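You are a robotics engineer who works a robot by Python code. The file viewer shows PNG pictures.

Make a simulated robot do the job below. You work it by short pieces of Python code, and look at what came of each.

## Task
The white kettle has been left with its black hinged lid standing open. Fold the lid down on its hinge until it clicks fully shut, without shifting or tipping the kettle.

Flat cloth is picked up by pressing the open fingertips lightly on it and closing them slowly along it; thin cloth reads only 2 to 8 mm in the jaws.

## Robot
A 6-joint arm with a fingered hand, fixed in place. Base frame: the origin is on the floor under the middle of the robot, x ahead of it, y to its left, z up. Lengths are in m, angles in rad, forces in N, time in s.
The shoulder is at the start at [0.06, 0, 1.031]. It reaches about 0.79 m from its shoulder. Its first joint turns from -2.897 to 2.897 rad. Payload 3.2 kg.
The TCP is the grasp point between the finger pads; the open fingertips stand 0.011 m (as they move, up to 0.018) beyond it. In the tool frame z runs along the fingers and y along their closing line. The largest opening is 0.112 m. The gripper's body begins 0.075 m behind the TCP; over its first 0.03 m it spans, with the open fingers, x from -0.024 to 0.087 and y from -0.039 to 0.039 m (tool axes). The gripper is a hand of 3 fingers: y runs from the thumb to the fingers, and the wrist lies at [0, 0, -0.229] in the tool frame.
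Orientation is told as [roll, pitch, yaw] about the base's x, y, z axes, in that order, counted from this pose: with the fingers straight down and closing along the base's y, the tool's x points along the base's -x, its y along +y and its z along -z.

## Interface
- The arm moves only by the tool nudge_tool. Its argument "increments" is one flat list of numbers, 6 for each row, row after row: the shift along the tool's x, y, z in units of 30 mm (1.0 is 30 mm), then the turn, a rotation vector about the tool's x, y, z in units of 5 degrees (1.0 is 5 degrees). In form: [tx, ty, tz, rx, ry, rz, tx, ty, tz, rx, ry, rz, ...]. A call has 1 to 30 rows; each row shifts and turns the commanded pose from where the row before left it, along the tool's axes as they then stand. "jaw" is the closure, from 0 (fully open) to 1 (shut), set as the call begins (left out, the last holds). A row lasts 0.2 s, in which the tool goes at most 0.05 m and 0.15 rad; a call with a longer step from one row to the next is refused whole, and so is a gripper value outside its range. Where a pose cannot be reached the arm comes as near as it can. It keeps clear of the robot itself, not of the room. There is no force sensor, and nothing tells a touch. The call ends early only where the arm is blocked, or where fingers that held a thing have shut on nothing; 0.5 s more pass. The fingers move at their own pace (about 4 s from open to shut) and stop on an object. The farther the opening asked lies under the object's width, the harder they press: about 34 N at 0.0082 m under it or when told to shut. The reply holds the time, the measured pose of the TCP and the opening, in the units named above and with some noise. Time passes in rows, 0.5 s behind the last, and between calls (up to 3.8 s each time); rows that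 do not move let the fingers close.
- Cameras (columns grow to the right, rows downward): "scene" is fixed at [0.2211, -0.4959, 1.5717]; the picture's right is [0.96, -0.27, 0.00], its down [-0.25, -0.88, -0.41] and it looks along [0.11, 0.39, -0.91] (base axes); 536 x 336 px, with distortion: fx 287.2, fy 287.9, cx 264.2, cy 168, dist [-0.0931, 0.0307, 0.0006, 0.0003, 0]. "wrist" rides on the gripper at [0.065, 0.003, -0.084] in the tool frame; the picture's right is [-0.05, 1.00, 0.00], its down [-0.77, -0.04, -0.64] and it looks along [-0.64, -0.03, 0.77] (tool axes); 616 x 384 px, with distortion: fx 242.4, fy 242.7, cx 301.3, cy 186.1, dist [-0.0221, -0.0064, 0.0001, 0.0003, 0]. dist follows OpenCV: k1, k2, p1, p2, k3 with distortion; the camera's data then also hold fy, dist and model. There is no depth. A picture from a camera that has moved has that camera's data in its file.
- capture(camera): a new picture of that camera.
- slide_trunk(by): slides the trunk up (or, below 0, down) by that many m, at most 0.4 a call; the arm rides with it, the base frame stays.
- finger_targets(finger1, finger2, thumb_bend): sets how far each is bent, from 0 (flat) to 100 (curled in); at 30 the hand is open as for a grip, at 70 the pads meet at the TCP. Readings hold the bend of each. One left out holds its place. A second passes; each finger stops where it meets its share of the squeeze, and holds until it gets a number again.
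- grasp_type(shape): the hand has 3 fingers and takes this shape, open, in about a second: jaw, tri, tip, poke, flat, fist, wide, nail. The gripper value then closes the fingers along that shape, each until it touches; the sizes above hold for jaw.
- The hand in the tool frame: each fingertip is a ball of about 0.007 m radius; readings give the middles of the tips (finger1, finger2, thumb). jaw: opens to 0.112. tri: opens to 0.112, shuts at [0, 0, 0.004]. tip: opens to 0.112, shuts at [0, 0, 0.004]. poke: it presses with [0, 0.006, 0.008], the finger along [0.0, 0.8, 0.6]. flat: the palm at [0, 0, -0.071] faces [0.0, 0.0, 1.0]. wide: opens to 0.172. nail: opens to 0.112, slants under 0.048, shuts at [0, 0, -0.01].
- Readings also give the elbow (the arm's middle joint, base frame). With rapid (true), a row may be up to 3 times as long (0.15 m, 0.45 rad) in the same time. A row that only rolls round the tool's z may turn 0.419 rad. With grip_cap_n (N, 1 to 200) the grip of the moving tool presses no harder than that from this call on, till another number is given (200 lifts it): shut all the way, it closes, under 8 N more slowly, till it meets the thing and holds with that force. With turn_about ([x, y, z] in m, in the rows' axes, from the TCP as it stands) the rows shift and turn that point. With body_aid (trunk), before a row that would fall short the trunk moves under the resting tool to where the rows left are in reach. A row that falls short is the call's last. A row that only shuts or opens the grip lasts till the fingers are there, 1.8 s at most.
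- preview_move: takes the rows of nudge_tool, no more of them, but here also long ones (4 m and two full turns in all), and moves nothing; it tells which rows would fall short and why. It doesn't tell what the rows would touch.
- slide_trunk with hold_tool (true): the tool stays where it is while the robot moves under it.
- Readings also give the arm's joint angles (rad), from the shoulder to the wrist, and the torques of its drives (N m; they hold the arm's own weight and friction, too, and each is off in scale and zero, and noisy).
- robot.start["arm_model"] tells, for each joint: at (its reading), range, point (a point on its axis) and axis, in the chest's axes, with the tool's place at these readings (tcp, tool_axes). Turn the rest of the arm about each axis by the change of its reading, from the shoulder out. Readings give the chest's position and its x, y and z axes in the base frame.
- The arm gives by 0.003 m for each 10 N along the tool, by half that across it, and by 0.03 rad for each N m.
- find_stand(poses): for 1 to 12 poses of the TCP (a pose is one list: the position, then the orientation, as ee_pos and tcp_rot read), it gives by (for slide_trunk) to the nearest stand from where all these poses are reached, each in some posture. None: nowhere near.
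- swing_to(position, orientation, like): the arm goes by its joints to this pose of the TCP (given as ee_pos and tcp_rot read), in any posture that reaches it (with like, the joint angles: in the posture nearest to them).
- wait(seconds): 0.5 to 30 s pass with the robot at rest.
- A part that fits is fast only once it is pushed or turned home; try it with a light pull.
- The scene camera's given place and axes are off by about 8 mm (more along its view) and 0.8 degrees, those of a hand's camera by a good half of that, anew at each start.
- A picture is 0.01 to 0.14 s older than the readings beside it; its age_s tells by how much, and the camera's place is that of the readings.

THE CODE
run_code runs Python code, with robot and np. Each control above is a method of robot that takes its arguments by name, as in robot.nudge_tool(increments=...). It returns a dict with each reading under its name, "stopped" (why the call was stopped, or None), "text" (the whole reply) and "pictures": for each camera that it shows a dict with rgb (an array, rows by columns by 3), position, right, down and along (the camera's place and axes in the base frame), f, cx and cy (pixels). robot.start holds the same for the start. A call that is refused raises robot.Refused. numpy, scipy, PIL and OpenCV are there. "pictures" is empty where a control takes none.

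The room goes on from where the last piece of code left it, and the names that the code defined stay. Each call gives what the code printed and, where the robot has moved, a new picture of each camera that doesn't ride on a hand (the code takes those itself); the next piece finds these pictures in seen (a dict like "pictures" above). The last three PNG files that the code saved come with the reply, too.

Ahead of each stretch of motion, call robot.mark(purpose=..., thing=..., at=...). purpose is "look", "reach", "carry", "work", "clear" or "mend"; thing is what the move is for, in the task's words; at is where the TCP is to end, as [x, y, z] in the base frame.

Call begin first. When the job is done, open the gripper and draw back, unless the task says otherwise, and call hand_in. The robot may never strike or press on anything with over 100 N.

Request:
begin()

```text
The code runs in /workdir/runs/start0.
t: 0.0
ee_pos: [0.0965, -0.2626, 1.2375]
tcp_rot: [0.0, 0.001, 0.0]
grip_width: 0.1119
shape: jaw
bend: [30.0, 30.0, 30.0]
fingertips: [[0.01, 0.0624, 0.005], [-0.0097, 0.062, 0.0052], [-0.0005, -0.0632, 0.0036]]
joint angles: [1.435, 0.03, 0.0, 1.105, -1.136, 2.686, 2.142]
joint torques: [-0.47, -4.77, -0.28, -2.7, -0.04, -0.07, -0.06]
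elbow: [0.0676, -0.0432, 1.3244]
trunk travel left (down, up): [-0.514, 0.076]
chest position: [-0.0003, 0.0002, 1.031]
chest axes: [[1.0, 0.0004, 0.0001], [-0.0004, 1.0, 0.0], [-0.0001, 0.0, 1.0]]
at 0 s; pictures: scene
```

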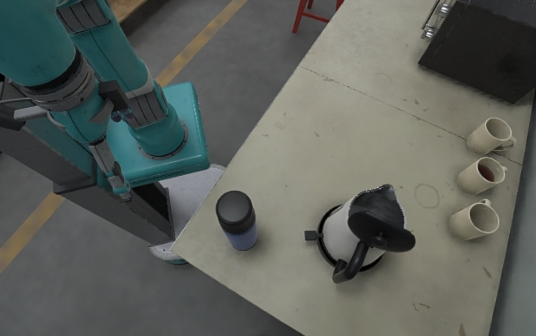

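```python
from PIL import Image
import cv2
print({k:v for k,v in robot.start.items() if k not in('pictures','text')})
s=robot.capture(camera='scene'); w=robot.capture(camera='wrist')
S=s['pictures']['scene']; W=w['pictures']['wrist']
for P in (S,W): print({k:v for k,v in P.items() if k!='rgb'})
Image.fromarray(S['rgb']).resize((1608,1008),Image.LANCZOS).save('s.png')
Image.fromarray(S['rgb'][165:305,290:440]).resize((1200,1120),Image.BICUBIC).save('sc.png')
Image.fromarray(W['rgb']).resize((1232,768),Image.LANCZOS).save('w.png')
```

```text
{'stopped': None, 't': 0.0, 'ee_pos': [0.0965, -0.2626, 1.2375], 'tcp_rot': [0.0, 0.001, 0.0], 'grip_width': 0.1119, 'shape': 'jaw', 'bend': [30.0, 30.0, 30.0], 'fingertips': [[0.01, 0.0624, 0.005], [-0.0097, 0.062, 0.0052], [-0.0005, -0.0632, 0.0036]], 'joint angles': [1.435, 0.03, 0.0, 1.105, -1.136, 2.686, 2.142], 'joint torques': [-0.47, -4.77, -0.28, -2.7, -0.04, -0.07, -0.06], 'elbow': [0.0676, -0.0432, 1.3244], 'trunk travel left (down, up)': [-0.514, 0.076], 'chest position': [-0.0003, 0.0002, 1.031], 'chest axes': [[1.0, 0.0004, 0.0001], [-0.0004, 1.0, 0.0], [-0.0001, 0.0, 1.0]], 'arm_model': {'at': [1.43466, 0.02915, 0.0, 1.10462, -1.13621, 2.68571, 2.14117], 'range': [[-2.86234, 2.86234], [-1.46608, 2.05949], [0.0, 0.0], [0.03491, 2.56563], [-2.86234, 2.86234], [-2.86234, 2.86234], [-3.00197, 3.00197]], 'point': [[0.0601, 0.0, -0.1522], [0.0601, 0.0, 0.0001], [0.0604, -0.0026, 0.0888], [0.0659, -0.0421, 0.2947], [0.0742, -0.1029, 0.3608], [0.096, -0.2624, 0.436], [0.096, -0.2624, 0.366]], 'axis': [[-0.0001, 0.0, -1.0], [0.9908, 0.1357, -0.0001], [0.0, 0.0, 0.0], [0.9908, 0.1357, -0.0001], [0.123, -0.8976, 0.4233], [0.4678, -0.7289, -0.4999], [0.0002, -0.0002, -1.0]], 'slides': [False, False, False, False, False, False, False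], 'tcp': [0.0961, -0.2624, 0.2073], 'tool_axes': [[-1.0, -0.0001, -0.0002], [-0.0001, 1.0, -0.0002], [0.0002, -0.0002, -1.0]]}}
{'position': array([ 0.2211, -0.4959,  1.5717]), 'right': array([ 0.9619, -0.2733,  0.    ]), 'down': array([-0.2498, -0.8791, -0.4059]), 'along': array([ 0.1109,  0.3905, -0.9139]), 'f': 287.2, 'cx': 264.2, 'cy': 168.0, 'fy': 287.9, 'dist': array([-0.0931,  0.0307,  0.0006,  0.0003,  0.    ]), 'model': 'radial', 'age_s': 0.037}
{'position': array([ 0.0319, -0.2607,  1.3196]), 'right': array([4.550e-02, 9.989e-01, 7.000e-04]), 'down': array([ 0.7709, -0.0356,  0.636 ]), 'along': array([ 0.6353, -0.0284, -0.7718]), 'f': 242.4, 'cx': 301.3, 'cy': 186.1, 'fy': 242.7, 'dist': array([-0.0221, -0.0064,  0.0001,  0.0003,  0.    ]), 'model': 'radial', 'age_s': 0.036}
at 0 s; pictures: s.png, sc.png, w.png
```

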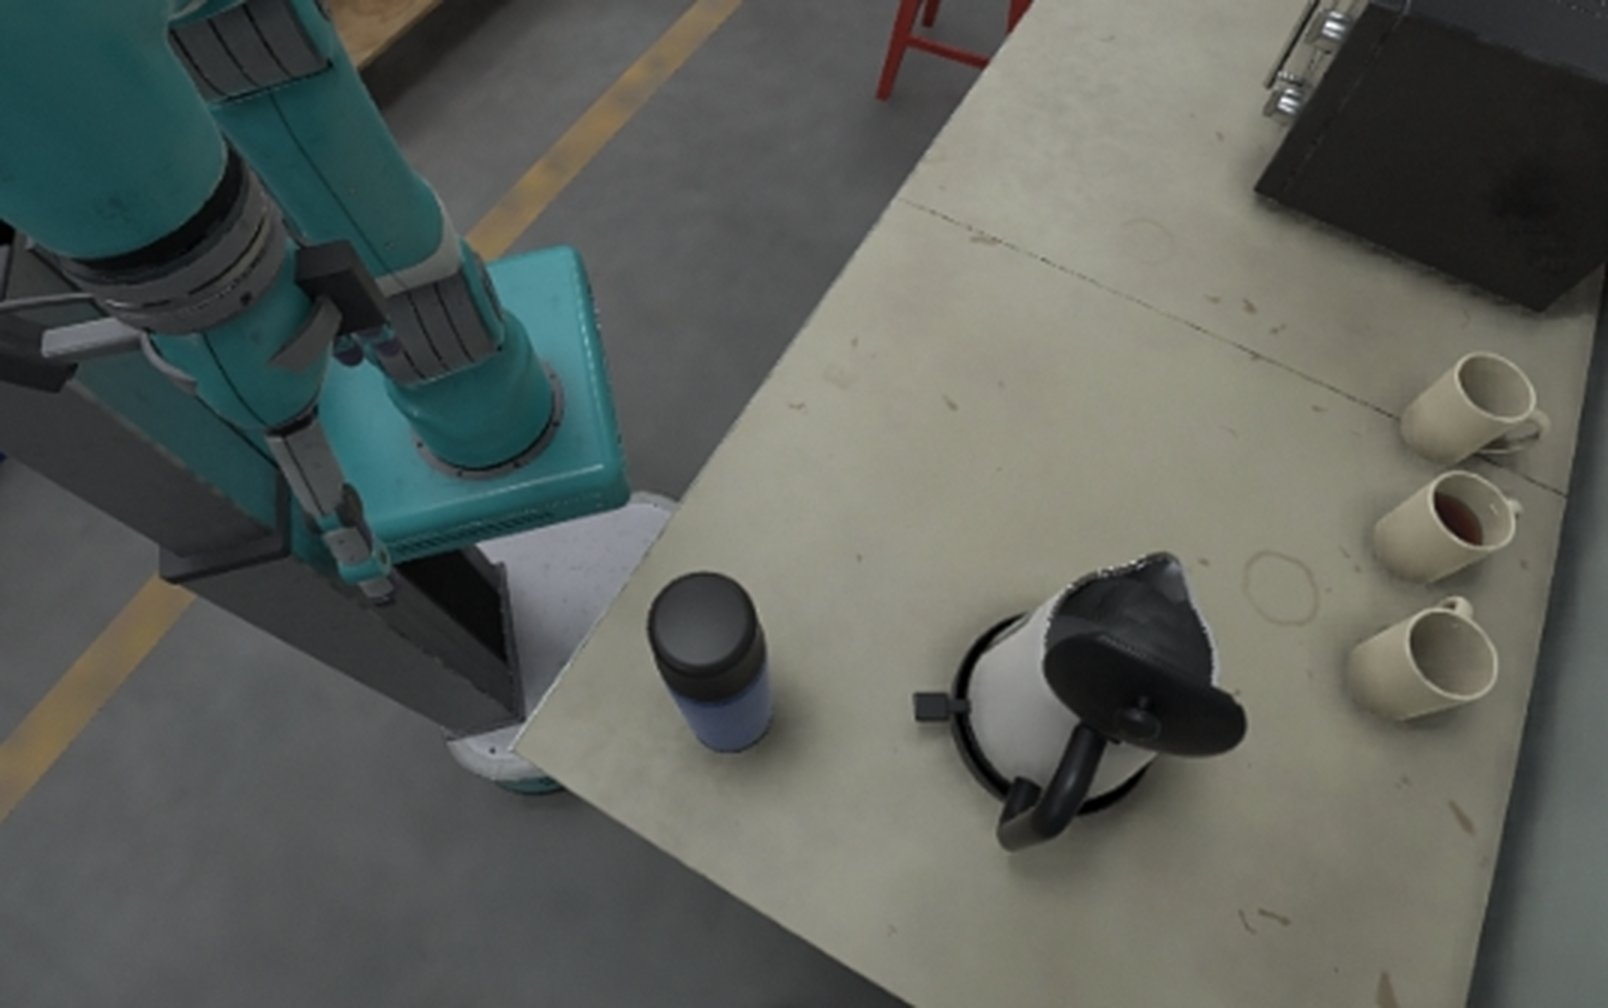

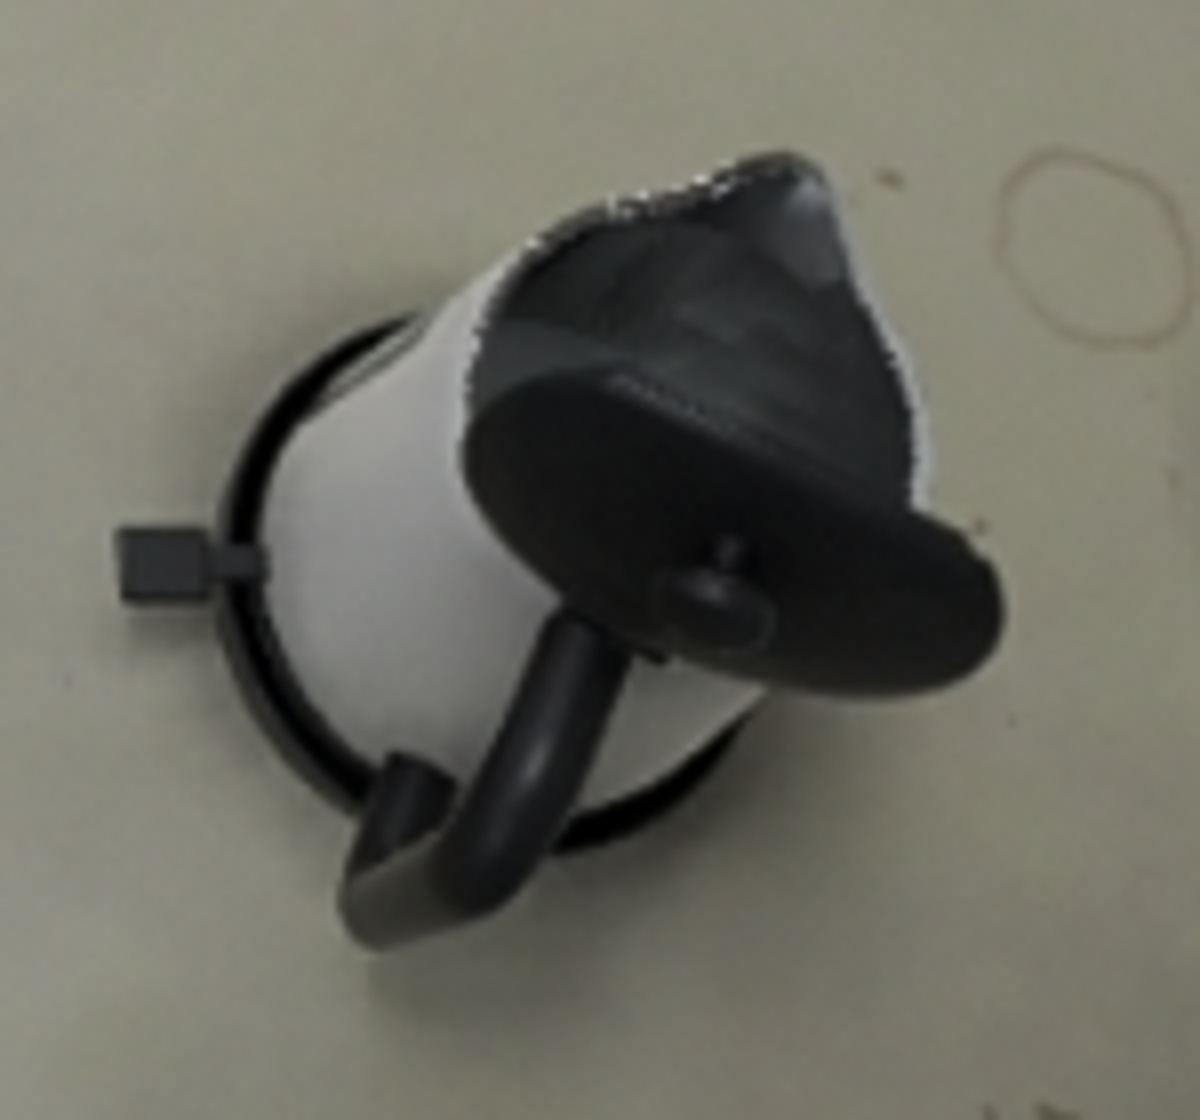

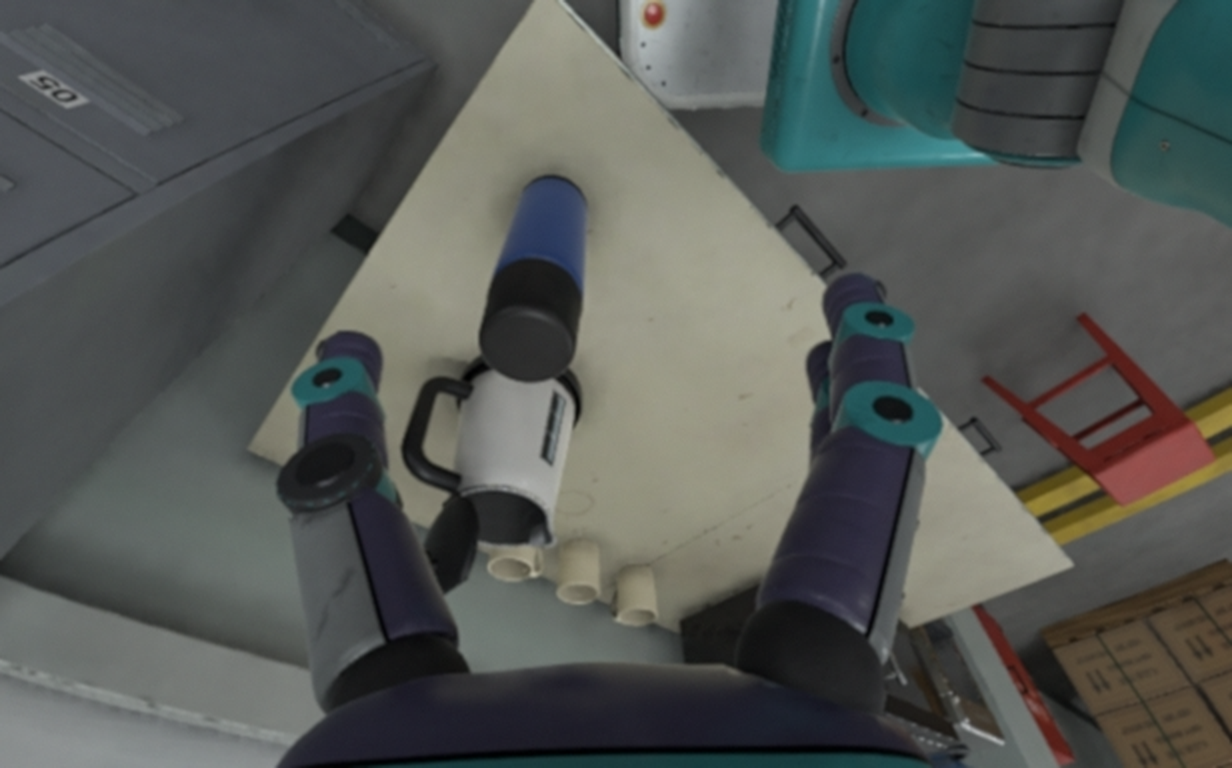

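```python
def avg(cam,n=8):
    L=[robot.capture(camera=cam)['pictures'][cam] for i in range(n)]
    P=dict(L[0]); P['rgb']=np.mean([p['rgb'].astype(float) for p in L],0)
    for k in ('position','right','down','along'): P[k]=np.mean([p[k] for p in L],0)
    return P
S0=avg('scene'); W0=avg('wrist')
def crop(P,x0,y0,x1,y1,k,name,gam=0.6,grid=10,pts=None,lines=None):
    im=(255*(np.clip(P['rgb'],0,255)/255.)**gam).astype(np.uint8)[y0:y1,x0:x1]
    im=cv2.resize(im,None,fx=k,fy=k,interpolation=cv2.INTER_CUBIC)
    f=lambda u,v:(int(round((u-x0+.5)*k-.5)),int(round((v-y0+.5)*k-.5)))
    if grid:
        for u in range((x0//grid+1)*grid,x1,grid):
            a=f(u,0)[0]; cv2.line(im,(a,0),(a,10),(255,255,0),1); cv2.putText(im,str(u),(a-14,24),0,0.45,(255,255,0),1)
            for v in range((y0//grid+1)*grid,y1,grid): cv2.circle(im,f(u,v),1,(255,255,0),-1)
        for v in range((y0//grid+1)*grid,y1,grid):
            b=f(0,v)[1]; cv2.line(im,(0,b),(10,b),(255,255,0),1); cv2.putText(im,str(v),(12,b+5),0,0.45,(255,255,0),1)
    if pts is not None:
        for p in pts: cv2.circle(im,f(*p),3,(255,0,0),-1)
    if lines is not None:
        for l in lines: cv2.polylines(im,[np.array([f(*p) for p in l],np.int32)],False,(0,255,0),1,cv2.LINE_AA)
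    Image.fromarray(im).save(name)
def K(P): return np.array([[P['f'],0,P['cx']],[0,P['fy'],P['cy']],[0,0,1.]])
def RR(P): return np.array([P['right'],P['down'],P['along']])
def ray(P,uv):
    n=cv2.undistortPoints(np.array([[uv]],float),K(P),np.array(P['dist']))[0,0]
    d=RR(P).T@np.array([n[0],n[1],1]); return d/np.linalg.norm(d)
def proj(P,X):
    X=np.atleast_2d(X).astype(float); c=(X-P['position'])@RR(P).T
    return cv2.projectPoints(c,np.zeros(3),np.zeros(3),K(P),np.array(P['dist']))[0][:,0]
def tri(obs):
    A=np.zeros((3,3));b=np.zeros(3)
    for P,uv in obs:
        d=ray(P,uv);M=np.eye(3)-np.outer(d,d);A+=M;b+=M@P['position']
    X=np.linalg.solve(A,b); return X,[np.round(proj(P,X)[0]-uv,1) for P,uv in obs]
def onz(P,uv,z):
    d=ray(P,uv); return P['position']+d*(z-P['position'][2])/d[2]
crop(S0,295,175,425,295,9,'sc.png')
crop(W0,190,165,310,305,8,'wc.png')
```

```text
at 0 s; pictures: sc.png, wc.png
```

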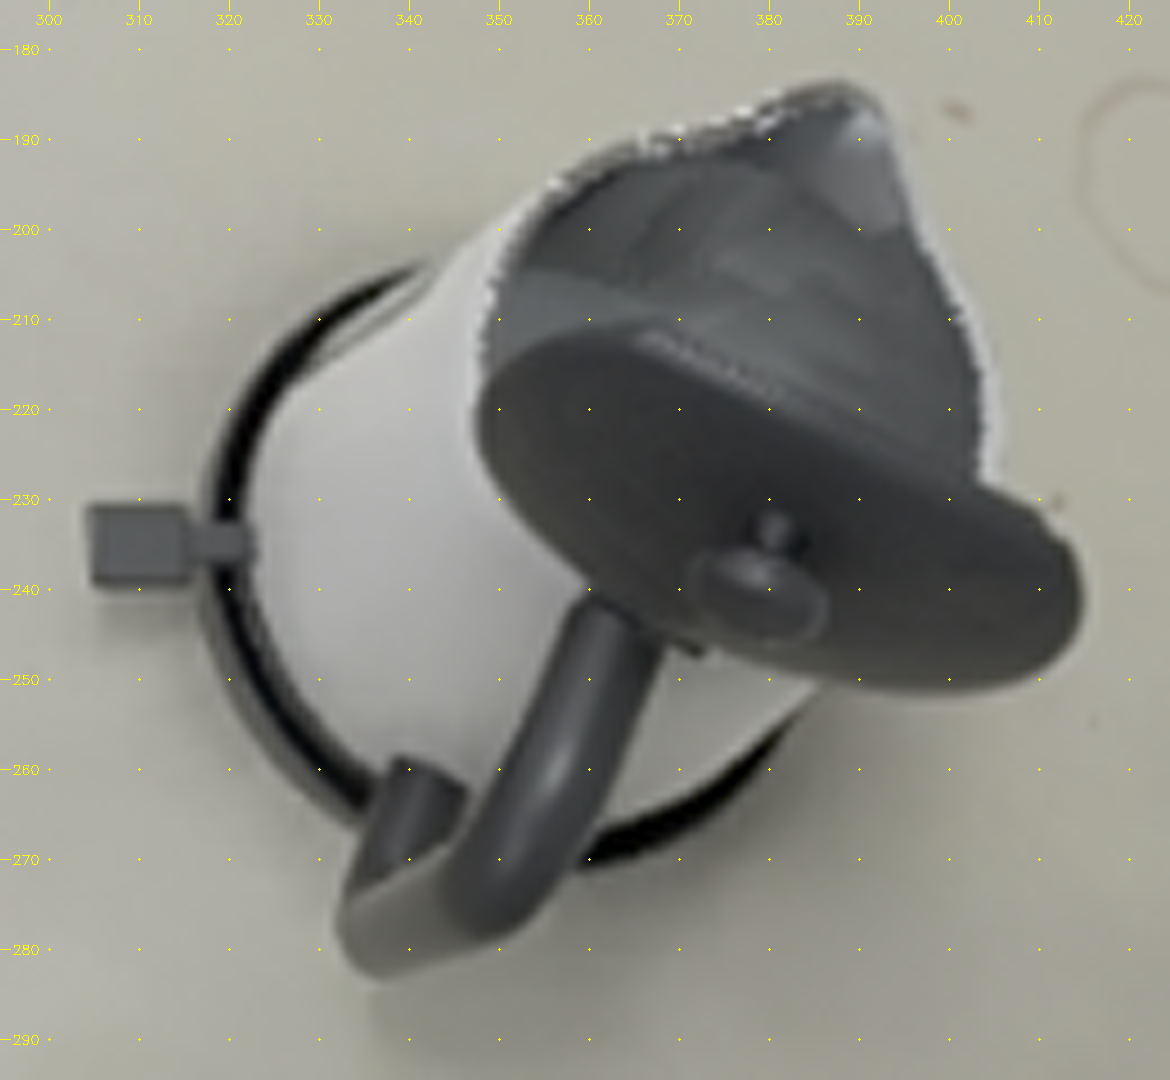

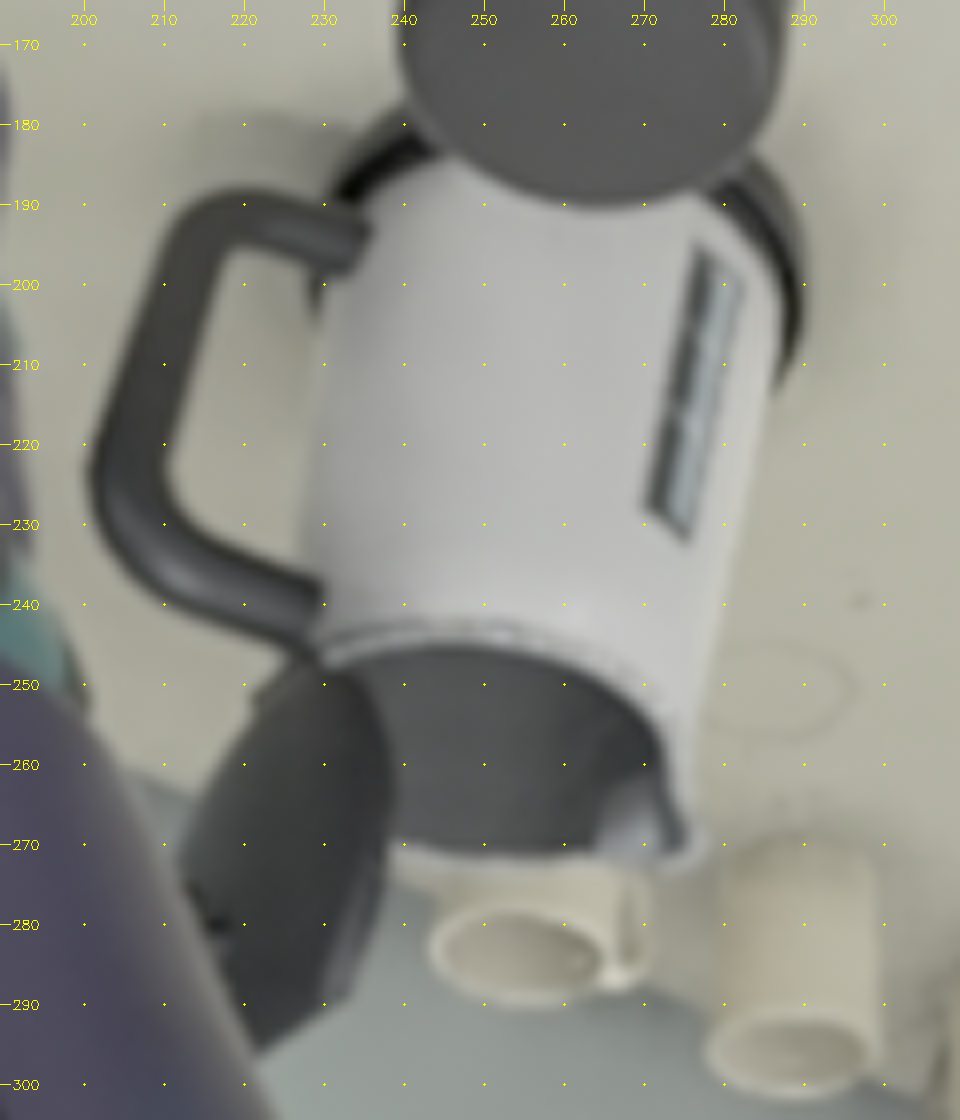

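```python
np.set_printoptions(precision=4,suppress=True)
pairs={'spout':((389,184.5),(276,272)),
'ring':((426.7,195.7),(286,251)),
'corner':((171.5,249.3),(274,-6)),
'bottle top':((234,207),(263.5,171)),
'handle top root':((364,243),(229,242)),
'handle low root':((342.5,260.5),(234,196)),
'mug1':((483.5,218.5),(254,284.3)),
'mug2':((491,170),(287.7,296.3)),
'mug3':((498.5,129),(318,306)),
'handle corner':((350,273),(207,229)),
}
for k,(a,b) in pairs.items(): print(k,tri([(S0,a),(W0,b)]))
```

```text
spout (array([ 0.544 , -0.3531,  1.0033]), [array([ 0.7, -5.1]), array([-3.9, -2.6])])
ring (array([ 0.7641, -0.3627,  0.7845]), [array([ 0.6, -5.2]), array([-3.6, -2.3])])
corner (array([ 0.025 , -0.3163,  0.801 ]), [array([ 3.4, -4.5]), array([-6.3, -7.4])])
bottle top (array([ 0.2137, -0.3274,  1.0551]), [array([ 1.8, -5.1]), array([-6.3, -4.3])])
handle top root (array([ 0.4507, -0.4499,  0.9836]), [array([ 1.6, -6.2]), array([-5.1, -3.1])])
handle low root (array([ 0.4346, -0.4652,  0.8483]), [array([ 1.7, -5.6]), array([-4.8, -2.9])])
mug1 (array([ 0.8164, -0.4754,  0.8817]), [array([ 0.8, -6.3]), array([-4. , -2.5])])
mug2 (array([ 0.9191, -0.3638,  0.8773]), [array([ 0.4, -5. ]), array([-3.1, -2.1])])
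mug3 (array([ 1.0412, -0.249 ,  0.8612]), [array([ 0.2, -4.4]), array([-2.8, -1.9])])
handle corner (array([ 0.4053, -0.492 ,  0.9809]), [array([ 2.7, -9.2]), array([-8. , -4.3])])
at 0 s; pictures: none, as the robot has not moved
```

```python
from scipy.spatial.transform import Rotation as Rot
R0=np.diag([-1.,1,-1])
def Rof(rpy): return Rot.from_euler('xyz',rpy).as_matrix()@R0
def rpyof(R): return Rot.from_matrix(R@R0.T).as_euler('xyz')
crop(S0,160,0,536,336,4,'sc.png',gam=1.2,grid=20)
crop(W0,110,0,550,330,3,'wc.png',gam=1.5,grid=20)
crop(S0,60,60,180,220,7,'sh.png',gam=0.7,grid=10)
for tilt in (30,35,40,45):
    o=[0,-np.radians(tilt),np.radians(-43)]
    print(tilt,Rof(o)[:,2],robot.find_stand(poses=[[0.39,-0.49,1.12]+o,[0.46,-0.42,1.11]+o,[0.52,-0.37,1.0]+o])['text'])
```

```text
30 [ 0.3657 -0.341  -0.866 ] by: None
35 [ 0.4195 -0.3912 -0.8192] by: None
40 [ 0.4701 -0.4384 -0.766 ] by: 0.0
45 [ 0.5171 -0.4822 -0.7071] by: 0.0
at 0 s; pictures: scene, sc.png, wc.png, sh.png
```

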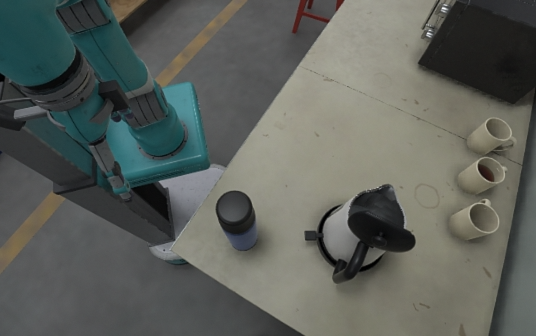

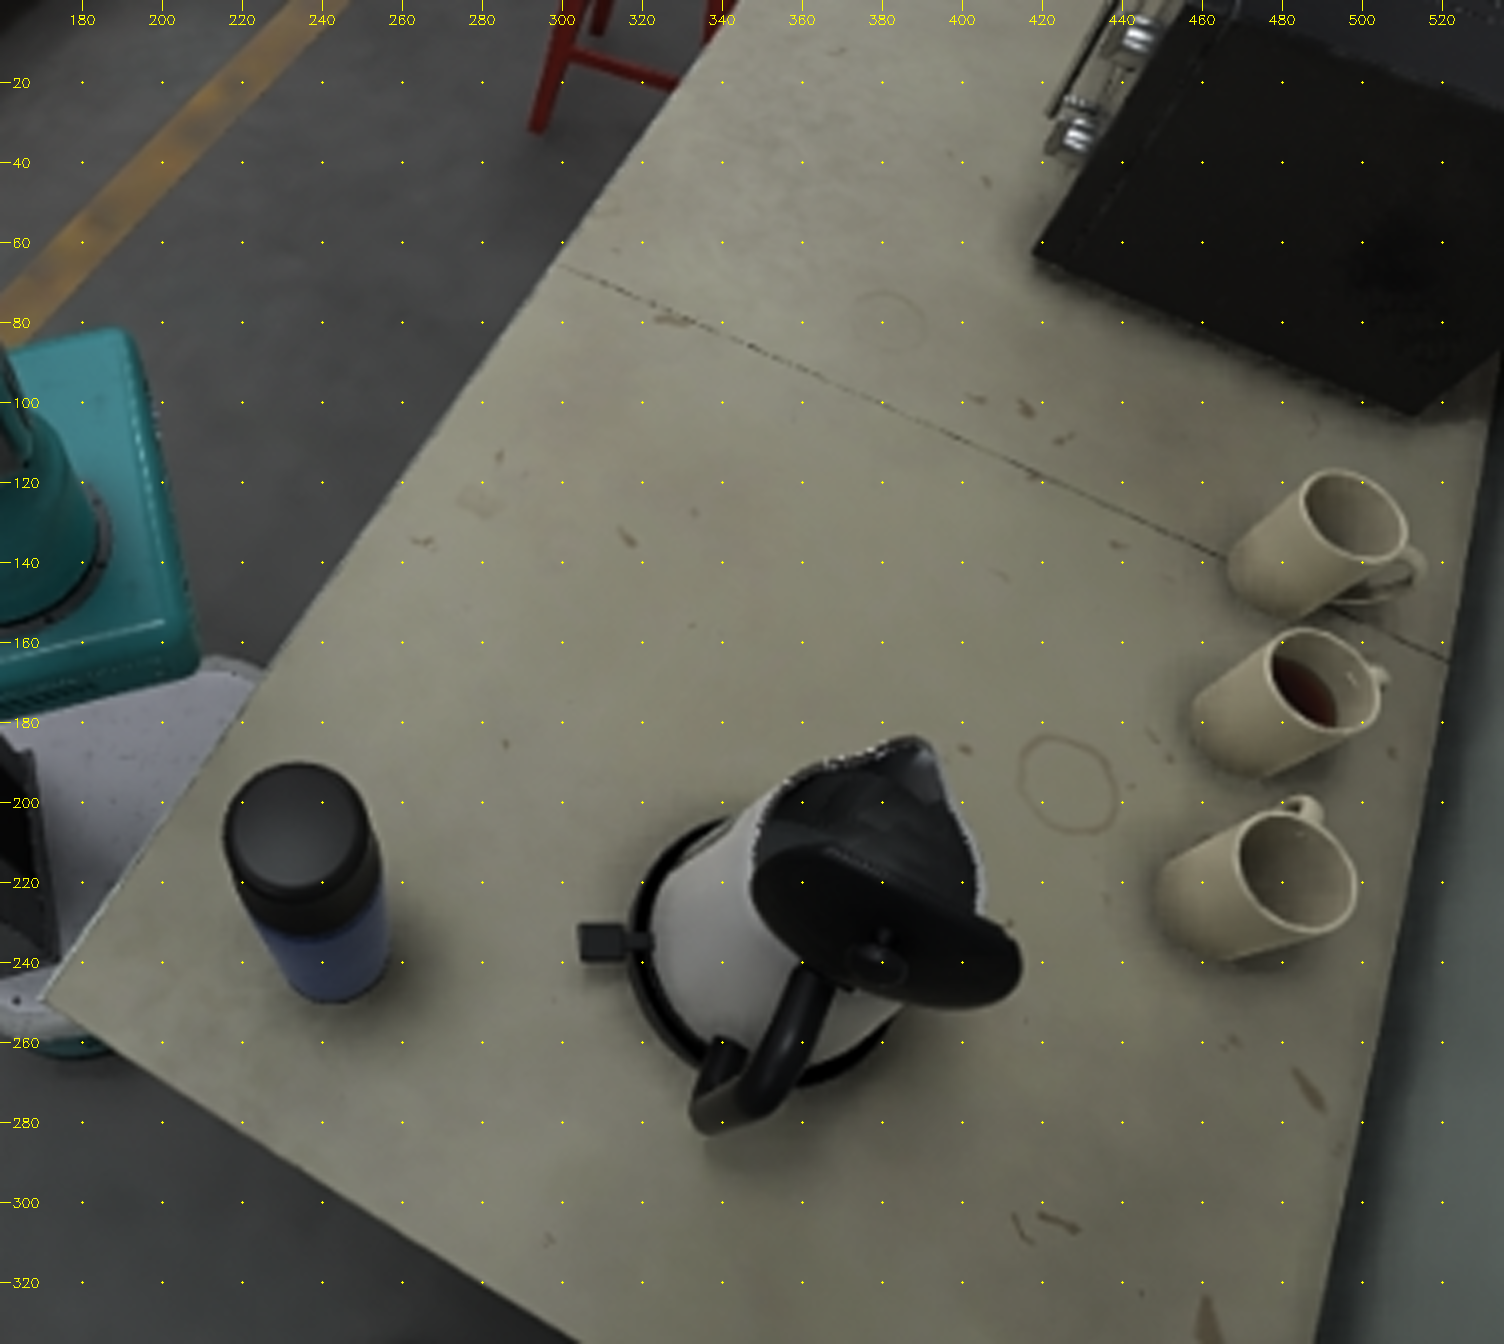

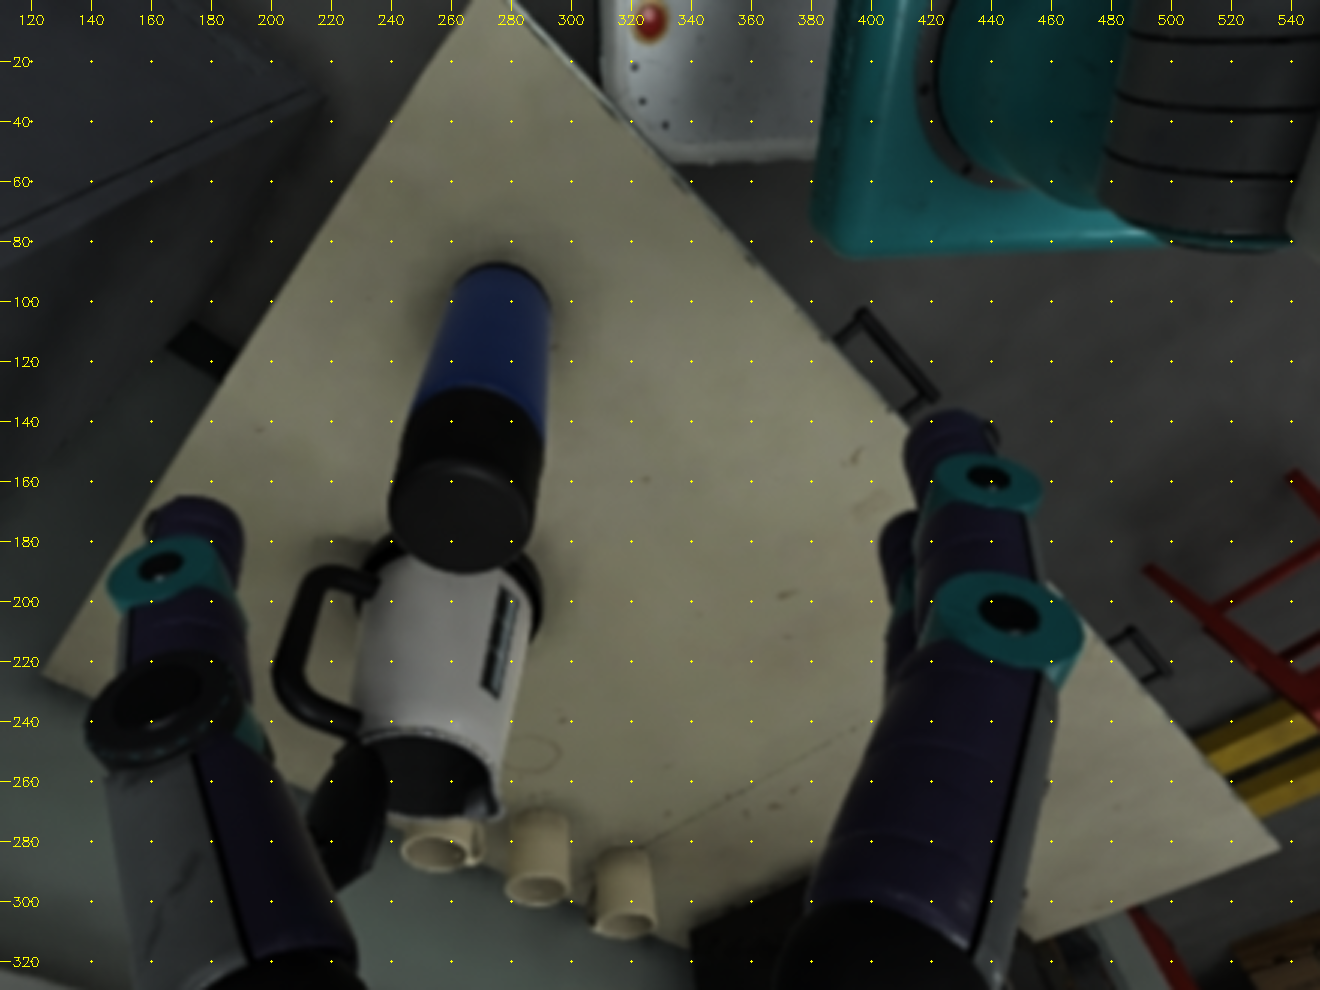

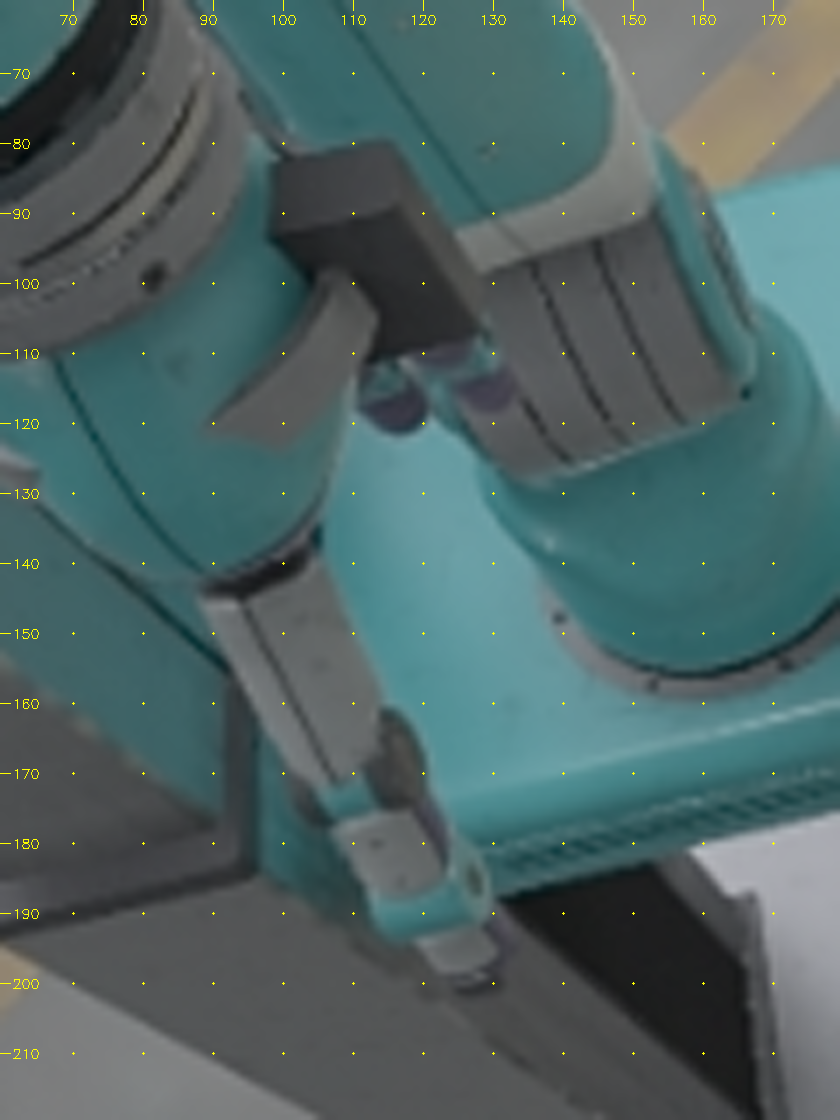

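```python
from scipy.optimize import least_squares
st=robot.start
Rt=Rof(st['tcp_rot']); pt=np.array(st['ee_pos'])
tips0=pt+np.array(st['fingertips'])@Rt.T
print(proj(S0,tips0),proj(W0,tips0))
def adj(P,c):
    Q=dict(P); R=RR(P); Q['position']=P['position']+R.T@c[:3]
    R2=Rot.from_rotvec(c[3:]).as_matrix()@R
    Q['right'],Q['down'],Q['along']=R2; return Q
cams={'S':S0,'W0':W0}
obs={ # name:(on table, {cam:uv}, sigma)
'ring':(1,{'S':(426.5,195.6),'W0':(286,251)},1),
'm1':(1,{'S':(401,186.8),'W0':(297.2,239.6)},.6),
'm2':(1,{'S':(286,185.5),'W0':(325,159.4)},.6),
'm3':(1,{'S':(316.6,134.3),'W0':(371.3,198)},.6),
'm4':(1,{'S':(265.5,135),'W0':(394.5,152)},1),
'm5':(1,{'S':(416,101.5),'W0':(377.7,263.3)},.7),
'm6':(1,{'S':(425,109.6),'W0':(367.8,268.3)},.7),
'corner':(1,{'S':(170.5,249.5),'W0':(273,-7)},2),
'stool':(0,{'S':(293.8,32),'W0':(492,189)},1),
'spout':(0,{'S':(389,184.5),'W0':(276,272)},1.5),
'bottle':(0,{'S':(233.5,206),'W0':(263,171)},1),
'mug1':(0,{'S':(483.7,217.3),'W0':(254.3,283.8)},.7),
'mug2':(0,{'S':(490.3,169.7),'W0':(288,296)},.7),
'mug3':(0,{'S':(498,128.2),'W0':(318,307)},.7),
}
known=[('S',tips0[0],(116,116.5),1.5),('S',tips0[1],(128.7,113.5),1.5),('S',tips0[2],(127,196.5),1.5)]
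def BA():
    names=list(obs)
    X0=np.array([tri([(cams[c],uv) for c,uv in obs[n][1].items()])[0] for n in names])
    wk=[c for c in cams if c!='S']
    def un(p):
        C={'S':adj(S0,p[:6])}
        for i,c in enumerate(wk): C[c]=adj(cams[c],p[6:12]+p[13+6*i:19+6*i])
        return C,p[12],p[13+6*len(wk):].reshape(-1,3)
    def res(p):
        C,zt,X=un(p)
        r=list(p[:6]/[.006,.006,.009,.012,.012,.012])+list(p[6:12]/[.003,.003,.005,.007,.007,.007])
        for i in range(len(wk)): r+=list(p[13+6*i:19+6*i]/[.0007,.0007,.0007,.002,.002,.002])
        for n,x in zip(names,X):
            t,o,s=obs[n]
            for c,uv in o.items(): r+=list((proj(C[c],x)[0]-uv)/s)
            if t: r.append((x[2]-zt)/.001)
            if n=='stool': r.append(x[2]/.01)
        for c,x,uv,s in known: r+=list((proj(C[c],x)[0]-uv)/s)
        return np.array(r)
    f=least_squares(res,np.r_[np.zeros(12),.79,np.zeros(6*len(wk)),X0.ravel()],x_scale=.01,loss='soft_l1',f_scale=2)
    C,zt,X=un(f.x)
    print('cost',f.cost,'S',f.x[:6],'W',f.x[6:12],'table',zt)
    for n,x in zip(names,X): print(n,x,[np.round(proj(C[c],x)[0]-uv,1) for c,uv in obs[n][1].items()])
    for c,x,uv,s in known: print(c,np.round(proj(C[c],x)[0]-uv,1),end='; ')
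    return C,zt,dict(zip(names,X)),f.x
C,zt,X,cal=BA()
for k,(a,b) in pairs.items(): print(k,tri([(C['S'],a),(C['W0'],b)]))
```

```text
[[120.9945 107.5267]
 [134.2364 104.5895]
 [134.862  182.5622]] [[451.8975 149.0415]
 [436.3826 185.2652]
 [164.7263 181.6937]]
cost 150.1876504000768 S [-0.0048 -0.0161 -0.002  -0.0065 -0.0336  0.0208] W [ 0.0006 -0.0022 -0.0092  0.0032 -0.008  -0.006 ] table 0.7480584241499757
ring [ 0.8324 -0.3512  0.7481] [array([ 0.1, -0.2]), array([-0.2, -0.3])]
m1 [ 0.7622 -0.3019  0.7482] [array([ 0.3, -0.1]), array([ 0. , -0.5])]
m2 [ 0.405  -0.2027  0.7484] [array([ 0.9, -0. ]), array([ 0.1, -1. ])]
m3 [ 0.5613 -0.0509  0.7483] [array([ 0.6, -0.3]), array([-0.1, -0.9])]
m4 [ 0.3915 -0.0102  0.7481] [array([ 0.5, -0.5]), array([-0.3, -0.6])]
m5 [0.9761 0.0001 0.7476] [array([-1.9, -1.2]), array([-8.2,  4. ])]
m6 [ 0.9952 -0.042   0.7477] [array([-1.3, -1.2]), array([-8.5,  1.8])]
corner [ 0.0287 -0.3059  0.7481] [array([0.3, 0.7]), array([ 0.5, -0.1])]
stool [1.2182 1.1503 0.0047] [array([29. ,  6.2]), array([ 6.2, -0.8])]
spout [ 0.5747 -0.3435  0.9955] [array([-0.1,  0.4]), array([0.3, 0.2])]
bottle [ 0.2252 -0.319   1.047 ] [array([-0.4,  1.2]), array([0.7, 0.5])]
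mug1 [ 0.887  -0.4714  0.8547] [array([-0. ,  0.2]), array([0.2, 0.1])]
mug2 [ 0.9937 -0.3504  0.8547] [array([-0. ,  0.4]), array([0.5, 0.3])]
mug3 [ 1.12   -0.2268  0.8479] [array([-0. ,  0.6]), array([0.7, 0.4])]
S [-1.6  0.3]; S [-0.7  0.6]; S [ 0.5 -2. ]; spout (array([ 0.5746, -0.3436,  0.9955]), [array([-0.1,  0.4]), array([0.3, 0.2])])
ring (array([ 0.8321, -0.3514,  0.749 ]), [array([ 0. , -0.4]), array([-0.3, -0.2])])
corner (array([ 0.0309, -0.3046,  0.7491]), [array([-0.2,  0.2]), array([0.2, 0.3])])
bottle top (array([ 0.2265, -0.319 ,  1.0449]), [array([-0.2,  0.4]), array([0.5, 0.3])])
handle top root (array([ 0.4769, -0.4454,  0.9723]), [array([ 0. , -0.2]), array([-0.1, -0.1])])
handle low root (array([ 0.4678, -0.4624,  0.8209]), [array([ 0. , -0.2]), array([-0.1, -0.1])])
mug1 (array([ 0.8828, -0.4729,  0.8578]), [array([ 0. , -0.4]), array([-0.2, -0.2])])
mug2 (array([ 0.9943, -0.3523,  0.8554]), [array([-0.1,  0.5]), array([0.3, 0.2])])
mug3 (array([ 1.1305, -0.2272,  0.8387]), [array([-0.1,  0.7]), array([0.4, 0.3])])
handle corner (array([ 0.4296, -0.4898,  0.9676]), [array([ 0.8, -2.7]), array([-2.3, -1.3])])
at 0 s; pictures: none, as the robot has not moved
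```

```python
obs.pop('stool'); obs['m5']=(1,{'S':(416,101.5),'W0':(367.8,268.3)},.7); obs['m6']=(1,{'S':(403.5,99),'W0':(377.7,263.3)},1)
C,zt,X,cal=BA()
def rows_for(p,R,poses):
    out=[]
    for q,Q in poses:
        out+=list(R.T@(q-p)/.03)+list(np.degrees(Rot.from_matrix(R.T@Q).as_rotvec())/5); p,R=q,Q
    return [float(x) for x in out]
def seg(p,R,q,Q,n,ease=True):
    rv=Rot.from_matrix(R.T@Q).as_rotvec(); L=[]
    for i in range(1,n+1):
        t=i/n
        if ease: t=.5*t+.5*t*t*(3-2*t)
        L.append((p+(q-p)*t,R@Rot.from_rotvec(rv*t).as_matrix()))
    return L
def RT(tilt,yaw,roll=0): return Rof([np.radians(roll),-np.radians(tilt),np.radians(yaw)])
print()
for tilt in (45,50,55,60):
    Rg=RT(tilt,-44)
    L=seg(pt,Rt,np.array([.425,-.50,1.09]),Rg,10)+[(np.array(q),Rg) for q in ([.47,-.455,1.09],[.51,-.41,1.07],[.54,-.38,1.03],[.545,-.375,.98])]
    print(tilt,robot.preview_move(increments=rows_for(pt,Rt,L))['text'])
```

```text
cost 9.176051791525744 S [ 0.0022 -0.012   0.0123 -0.0144 -0.0027  0.0124] W [ 0.0016  0.0008 -0.0052  0.0033  0.0016 -0.0041] table 0.809787253642114
ring [ 0.7515 -0.3499  0.8098] [array([-0. , -0.4]), array([-0.4, -0.1])]
m1 [ 0.6899 -0.3055  0.8097] [array([-0.1, -0.2]), array([-0.2,  0. ])]
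m2 [ 0.3707 -0.2148  0.8099] [array([ 0.2, -0. ]), array([ 0. , -0.2])]
m3 [ 0.5109 -0.0792  0.8098] [array([0.1, 0.2]), array([0.2, 0. ])]
m4 [ 0.3582 -0.0419  0.8098] [array([0.2, 0.4]), array([0.3, 0. ])]
m5 [ 0.883  -0.0424  0.8097] [array([-0.1,  0.2]), array([0.1, 0.3])]
m6 [ 0.8475 -0.0159  0.8097] [array([-0.4, -1.5]), array([-1.5, -0.1])]
corner [ 0.0321 -0.3061  0.8098] [array([ 1.1, -0.7]), array([-0.4, -0.6])]
spout [ 0.5394 -0.3429  1.0184] [array([ 0., -0.]), array([-0., -0.])]
bottle [ 0.2177 -0.3183  1.0629] [array([-0.2,  0.7]), array([0.4, 0.3])]
mug1 [ 0.8043 -0.4582  0.9018] [array([ 0. , -0.1]), array([-0.1, -0.1])]
mug2 [ 0.8977 -0.3499  0.9022] [array([-0. ,  0.1]), array([0.1, 0.1])]
mug3 [ 1.0065 -0.2399  0.8973] [array([-0. ,  0.2]), array([0.3, 0.2])]
S [-0.8 -0.1]; S [0.2 0. ]; S [ 0.4 -1.3]; 
45 would fall short: row 4, 5, 6, 7, 8, 9, 10, 11, 12, 13, 14 (row 4: joint 6 at its end (1 is at the shoulder); short by 0.025 m and 0.07 rad; another posture of the arm reaches the last pose; with body_aid the robot looks for a place from which the rows are in reach)
fingertips at the last pose, as now bent (base frame): [[0.585, -0.328, 0.97], [0.596, -0.338, 0.985], [0.503, -0.422, 0.978]]
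50 would fall short: row 4, 5, 6, 7, 8, 9, 10, 11, 12, 13, 14 (row 4: joint 6 at its end (1 is at the shoulder); short by 0.026 m and 0.07 rad; another posture of the arm reaches the last pose; with body_aid the robot looks for a place from which the rows are in reach)
fingertips at the last pose, as now bent (base frame): [[0.586, -0.329, 0.97], [0.595, -0.338, 0.985], [0.503, -0.422, 0.978]]
55 would fall short: row 4, 5, 6, 7, 8, 9, 10, 11, 12, 13, 14 (row 4: joint 6 at its end (1 is at the shoulder); short by 0.026 m and 0.07 rad; another posture of the arm reaches the last pose; with body_aid the robot looks for a place from which the rows are in reach)
fingertips at the last pose, as now bent (base frame): [[0.587, -0.329, 0.97], [0.595, -0.337, 0.986], [0.504, -0.422, 0.979]]
60 would fall short: row 4, 5, 6, 7, 8, 9, 10, 11, 12, 13, 14 (row 4: joint 6 at its end (1 is at the shoulder); short by 0.026 m and 0.087 rad; another posture of the arm reaches the last pose; with body_aid the robot looks for a place from which the rows are in reach)
fingertips at the last pose, as now bent (base frame): [[0.587, -0.33, 0.97], [0.594, -0.337, 0.987], [0.503, -0.423, 0.979]]
at 0 s; pictures: scene
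```

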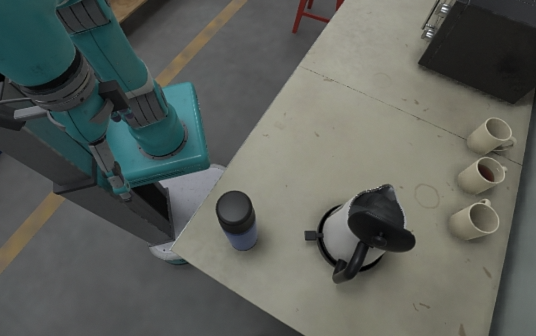

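```python
am=st['arm_model']; q0=np.array(am['at']); rng=np.array(am['range'])
chest=np.array([0,0,1.031])
def fk(q,full=False):
    R=np.eye(3); t=np.zeros(3); pts=[]
    for i in range(7):
        p=np.array(am['point'][i]); pts.append(R@p+t+chest)
        if i==2: continue
        a=np.array(am['axis'][i]); Ri=Rot.from_rotvec(a/np.linalg.norm(a)*(q[i]-q0[i])).as_matrix()
        t=t+R@(p-Ri@p); R=R@Ri
    o=(R@np.array(am['tcp'])+t+chest, R@np.array(am['tool_axes']).T)
    return o+(np.array(pts),) if full else o
idx=[0,1,3,4,5,6]
def ik(p,R,qs):
    def f(x):
        q=np.zeros(7); q[idx]=x; a,B=fk(q)
        return np.r_[a-p,.3*Rot.from_matrix(R.T@B).as_rotvec(),1e-4*(x-qs[idx])]
    s=least_squares(f,qs[idx]); q=np.zeros(7); q[idx]=s.x
    return q,np.linalg.norm(s.fun[:6])
def trace(L,q,pr=True):
    o=[]
    for p,R in L:
        q,e=ik(p,R,q); o.append(q)
        if pr: print(p.round(3),q[idx].round(2),round(e,4))
    return np.array(o)
def Rz(d): return Rot.from_euler('z',d,degrees=True).as_matrix()
for spin in (0,-45,-90):
    Rg=RT(45,-44)@Rz(spin); print('spin',spin,Rg[:,0])
    L=seg(pt,Rt,np.array([.405,-.49,1.11]),Rg,6)+[(np.array(q),Rg) for q in ([.45,-.445,1.11],[.49,-.40,1.09],[.515,-.37,1.0])]
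    trace(L,q0)
```

```text
spin 0 [-0.5087  0.4912 -0.7071]
[ 0.134 -0.29   1.222] [ 1.38  0.07  1.13 -0.84  2.41  2.53] 0.0
[ 0.188 -0.33   1.2  ] [ 1.31  0.13  1.17 -0.52  2.06  2.95] 0.0
[ 0.251 -0.376  1.174] [ 1.23  0.21  1.22 -0.26  1.68  3.34] 0.0
[ 0.314 -0.423  1.148] [ 1.15  0.31  1.24 -0.08  1.3   3.66] 0.0
[ 0.368 -0.463  1.125] [1.08 0.43 1.22 0.03 1.   3.91] 0.0
[ 0.405 -0.49   1.11 ] [1.03 0.53 1.17 0.07 0.82 4.09] 0.0
[ 0.45  -0.445  1.11 ] [ 0.88  0.48  1.24 -0.06  0.75  4.33] 0.0
[ 0.49 -0.4   1.09] [ 0.74  0.47  1.34 -0.2   0.64  4.6 ] 0.0
[ 0.515 -0.37   1.   ] [ 0.65  0.55  1.56 -0.4   0.31  5.03] 0.0
spin -45 [-0.8509 -0.1613 -0.5   ]
[ 0.134 -0.29   1.222] [ 1.36  0.05  1.15 -0.83  2.36  2.48] 0.0
[ 0.188 -0.33   1.2  ] [ 1.27  0.1   1.21 -0.55  1.99  2.8 ] 0.0
[ 0.251 -0.376  1.174] [ 1.18  0.18  1.26 -0.32  1.61  3.03] 0.0
[ 0.314 -0.423  1.148] [ 1.11  0.29  1.26 -0.15  1.26  3.19] 0.0
[ 0.368 -0.463  1.125] [ 1.06  0.42  1.23 -0.01  0.98  3.27] 0.0
[ 0.405 -0.49   1.11 ] [1.03 0.53 1.16 0.07 0.82 3.31] 0.0
[ 0.45  -0.445  1.11 ] [ 0.88  0.48  1.24 -0.06  0.75  3.54] 0.0
[ 0.49 -0.4   1.09] [ 0.74  0.47  1.34 -0.2   0.64  3.81] 0.0
[ 0.515 -0.37   1.   ] [ 0.65  0.55  1.56 -0.4   0.31  4.24] 0.0
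spin -90 [-0.6947 -0.7193 -0.    ]
[ 0.134 -0.29   1.222] [ 1.34  0.04  1.17 -0.84  2.33  2.43] 0.0
[ 0.188 -0.33   1.2  ] [ 1.23  0.08  1.24 -0.59  1.94  2.63] 0.0
[ 0.251 -0.376  1.174] [ 1.13  0.15  1.29 -0.39  1.55  2.73] 0.0
[ 0.314 -0.423  1.148] [ 1.07  0.27  1.3  -0.22  1.2   2.73] 0.0
[ 0.368 -0.463  1.125] [ 1.04  0.41  1.25 -0.06  0.95  2.64] 0.0
[ 0.405 -0.49   1.11 ] [1.03 0.53 1.16 0.07 0.82 2.52] 0.0
[ 0.45  -0.445  1.11 ] [ 0.88  0.48  1.24 -0.06  0.75  2.76] 0.0
[ 0.49 -0.4   1.09] [ 0.74  0.47  1.34 -0.2   0.64  3.03] 0.0
[ 0.515 -0.37   1.   ] [ 0.65  0.55  1.56 -0.4   0.31  3.45] 0.0
at 0 s; pictures: none, as the robot has not moved
```

```python
for spin in (-90,-105):
    Rg=RT(44,-44)@Rz(spin); print('spin',spin,Rg[:,0])
    L=seg(pt,Rt,np.array([.405,-.48,1.115]),Rg,10)+[(np.array(q),RT(t,-44)@Rz(spin)) for q,t in (([.45,-.44,1.115],41),([.49,-.40,1.10],37),([.51,-.375,1.06],33),([.515,-.37,1.02],30),([.515,-.37,1.0],30))]
    trace(L,q0)
    print(robot.preview_move(increments=rows_for(pt,Rt,L))['text'])
def wcam(p,R):
    P=dict(W0); P['position']=p+R@(Rt.T@(W0['position']-pt))
    for k in('right','down','along'): P[k]=R@Rt.T@W0[k]
    return P
for i in (4,5,6,7,9): print(i,proj(wcam(*L[i]),[[.485,-.40,1.01],[.44,-.44,1.13],X['spout'],X['ring'],X['mug1'],X['m3']]).round().tolist())
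```

```text
spin -90 [-0.6947 -0.7193 -0.    ]
[ 0.116 -0.277  1.23 ] [ 1.38  0.03  1.14 -0.96  2.48  2.32] 0.0
[ 0.143 -0.296  1.219] [ 1.31  0.04  1.18 -0.79  2.26  2.47] 0.0
[ 0.176 -0.319  1.206] [ 1.24  0.06  1.22 -0.65  2.03  2.6 ] 0.0
[ 0.212 -0.344  1.191] [ 1.18  0.1   1.26 -0.52  1.8   2.68] 0.0
[ 0.251 -0.371  1.176] [ 1.13  0.15  1.29 -0.41  1.57  2.73] 0.0
[ 0.289 -0.398  1.161] [ 1.09  0.21  1.3  -0.3   1.36  2.74] 0.0
[ 0.325 -0.424  1.147] [ 1.06  0.28  1.29 -0.21  1.17  2.72] 0.0
[ 0.358 -0.447  1.134] [ 1.03  0.36  1.26 -0.12  1.02  2.67] 0.0
[ 0.385 -0.466  1.123] [ 1.02  0.44  1.22 -0.03  0.91  2.61] 0.0
[ 0.405 -0.48   1.115] [1.01 0.5  1.17 0.03 0.85 2.55] 0.0
[ 0.45  -0.44   1.115] [ 0.87  0.52  1.12 -0.15  0.92  2.75] 0.0
[ 0.49 -0.4   1.1 ] [ 0.74  0.56  1.06 -0.29  1.02  2.9 ] 0.0
[ 0.51  -0.375  1.06 ] [ 0.68  0.61  1.09 -0.34  1.01  2.99] 0.0
[ 0.515 -0.37   1.02 ] [ 0.66  0.67  1.12 -0.33  0.97  3.02] 0.0
[ 0.515 -0.37   1.   ] [ 0.66  0.68  1.18 -0.31  0.89  3.05] 0.0
every row is in reach
fingertips at the last pose, as now bent (base frame): [[0.471, -0.341, 0.966], [0.485, -0.327, 0.966], [0.556, -0.409, 1.029]]
spin -105 [-0.5371 -0.8242  0.1798]
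[ 0.116 -0.277  1.23 ] [ 1.37  0.03  1.14 -0.96  2.48  2.31] 0.0
[ 0.143 -0.296  1.219] [ 1.3   0.04  1.19 -0.8   2.25  2.45] 0.0
[ 0.176 -0.319  1.206] [ 1.23  0.06  1.23 -0.66  2.02  2.55] 0.0
[ 0.212 -0.344  1.191] [ 1.16  0.09  1.27 -0.54  1.79  2.61] 0.0
[ 0.251 -0.371  1.176] [ 1.11  0.14  1.3  -0.43  1.56  2.63] 0.0
[ 0.289 -0.398  1.161] [ 1.07  0.2   1.31 -0.33  1.34  2.61] 0.0
[ 0.325 -0.424  1.147] [ 1.04  0.28  1.3  -0.23  1.16  2.56] 0.0
[ 0.358 -0.447  1.134] [ 1.03  0.36  1.27 -0.13  1.01  2.47] 0.0
[ 0.385 -0.466  1.123] [ 1.02  0.44  1.22 -0.04  0.91  2.37] 0.0
[ 0.405 -0.48   1.115] [1.01 0.5  1.17 0.03 0.85 2.29] 0.0
[ 0.45  -0.44   1.115] [ 0.87  0.52  1.12 -0.15  0.92  2.49] 0.0
[ 0.49 -0.4   1.1 ] [ 0.74  0.56  1.06 -0.29  1.02  2.64] 0.0
[ 0.51  -0.375  1.06 ] [ 0.68  0.61  1.09 -0.34  1.01  2.73] 0.0
[ 0.515 -0.37   1.02 ] [ 0.66  0.67  1.12 -0.33  0.97  2.76] 0.0
[ 0.515 -0.37   1.   ] [ 0.66  0.68  1.18 -0.31  0.89  2.79] 0.0
every row is in reach
fingertips at the last pose, as now bent (base frame): [[0.463, -0.356, 0.968], [0.473, -0.339, 0.965], [0.565, -0.396, 1.028]]
4 [[267.0, 194.0], [198.0, 220.0], [282.0, 233.0], [286.0, 210.0], [234.0, 219.0], [421.0, 224.0]]
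5 [[283.0, 189.0], [209.0, 210.0], [292.0, 232.0], [292.0, 204.0], [236.0, 206.0], [434.0, 243.0]]
6 [[302.0, 191.0], [223.0, 209.0], [302.0, 238.0], [298.0, 202.0], [240.0, 196.0], [444.0, 267.0]]
7 [[320.0, 201.0], [239.0, 221.0], [311.0, 249.0], [304.0, 203.0], [245.0, 189.0], [449.0, 293.0]]
9 [[347.0, 231.0], [266.0, 271.0], [322.0, 277.0], [312.0, 209.0], [253.0, 183.0], [448.0, 337.0]]
at 0 s; pictures: scene
```

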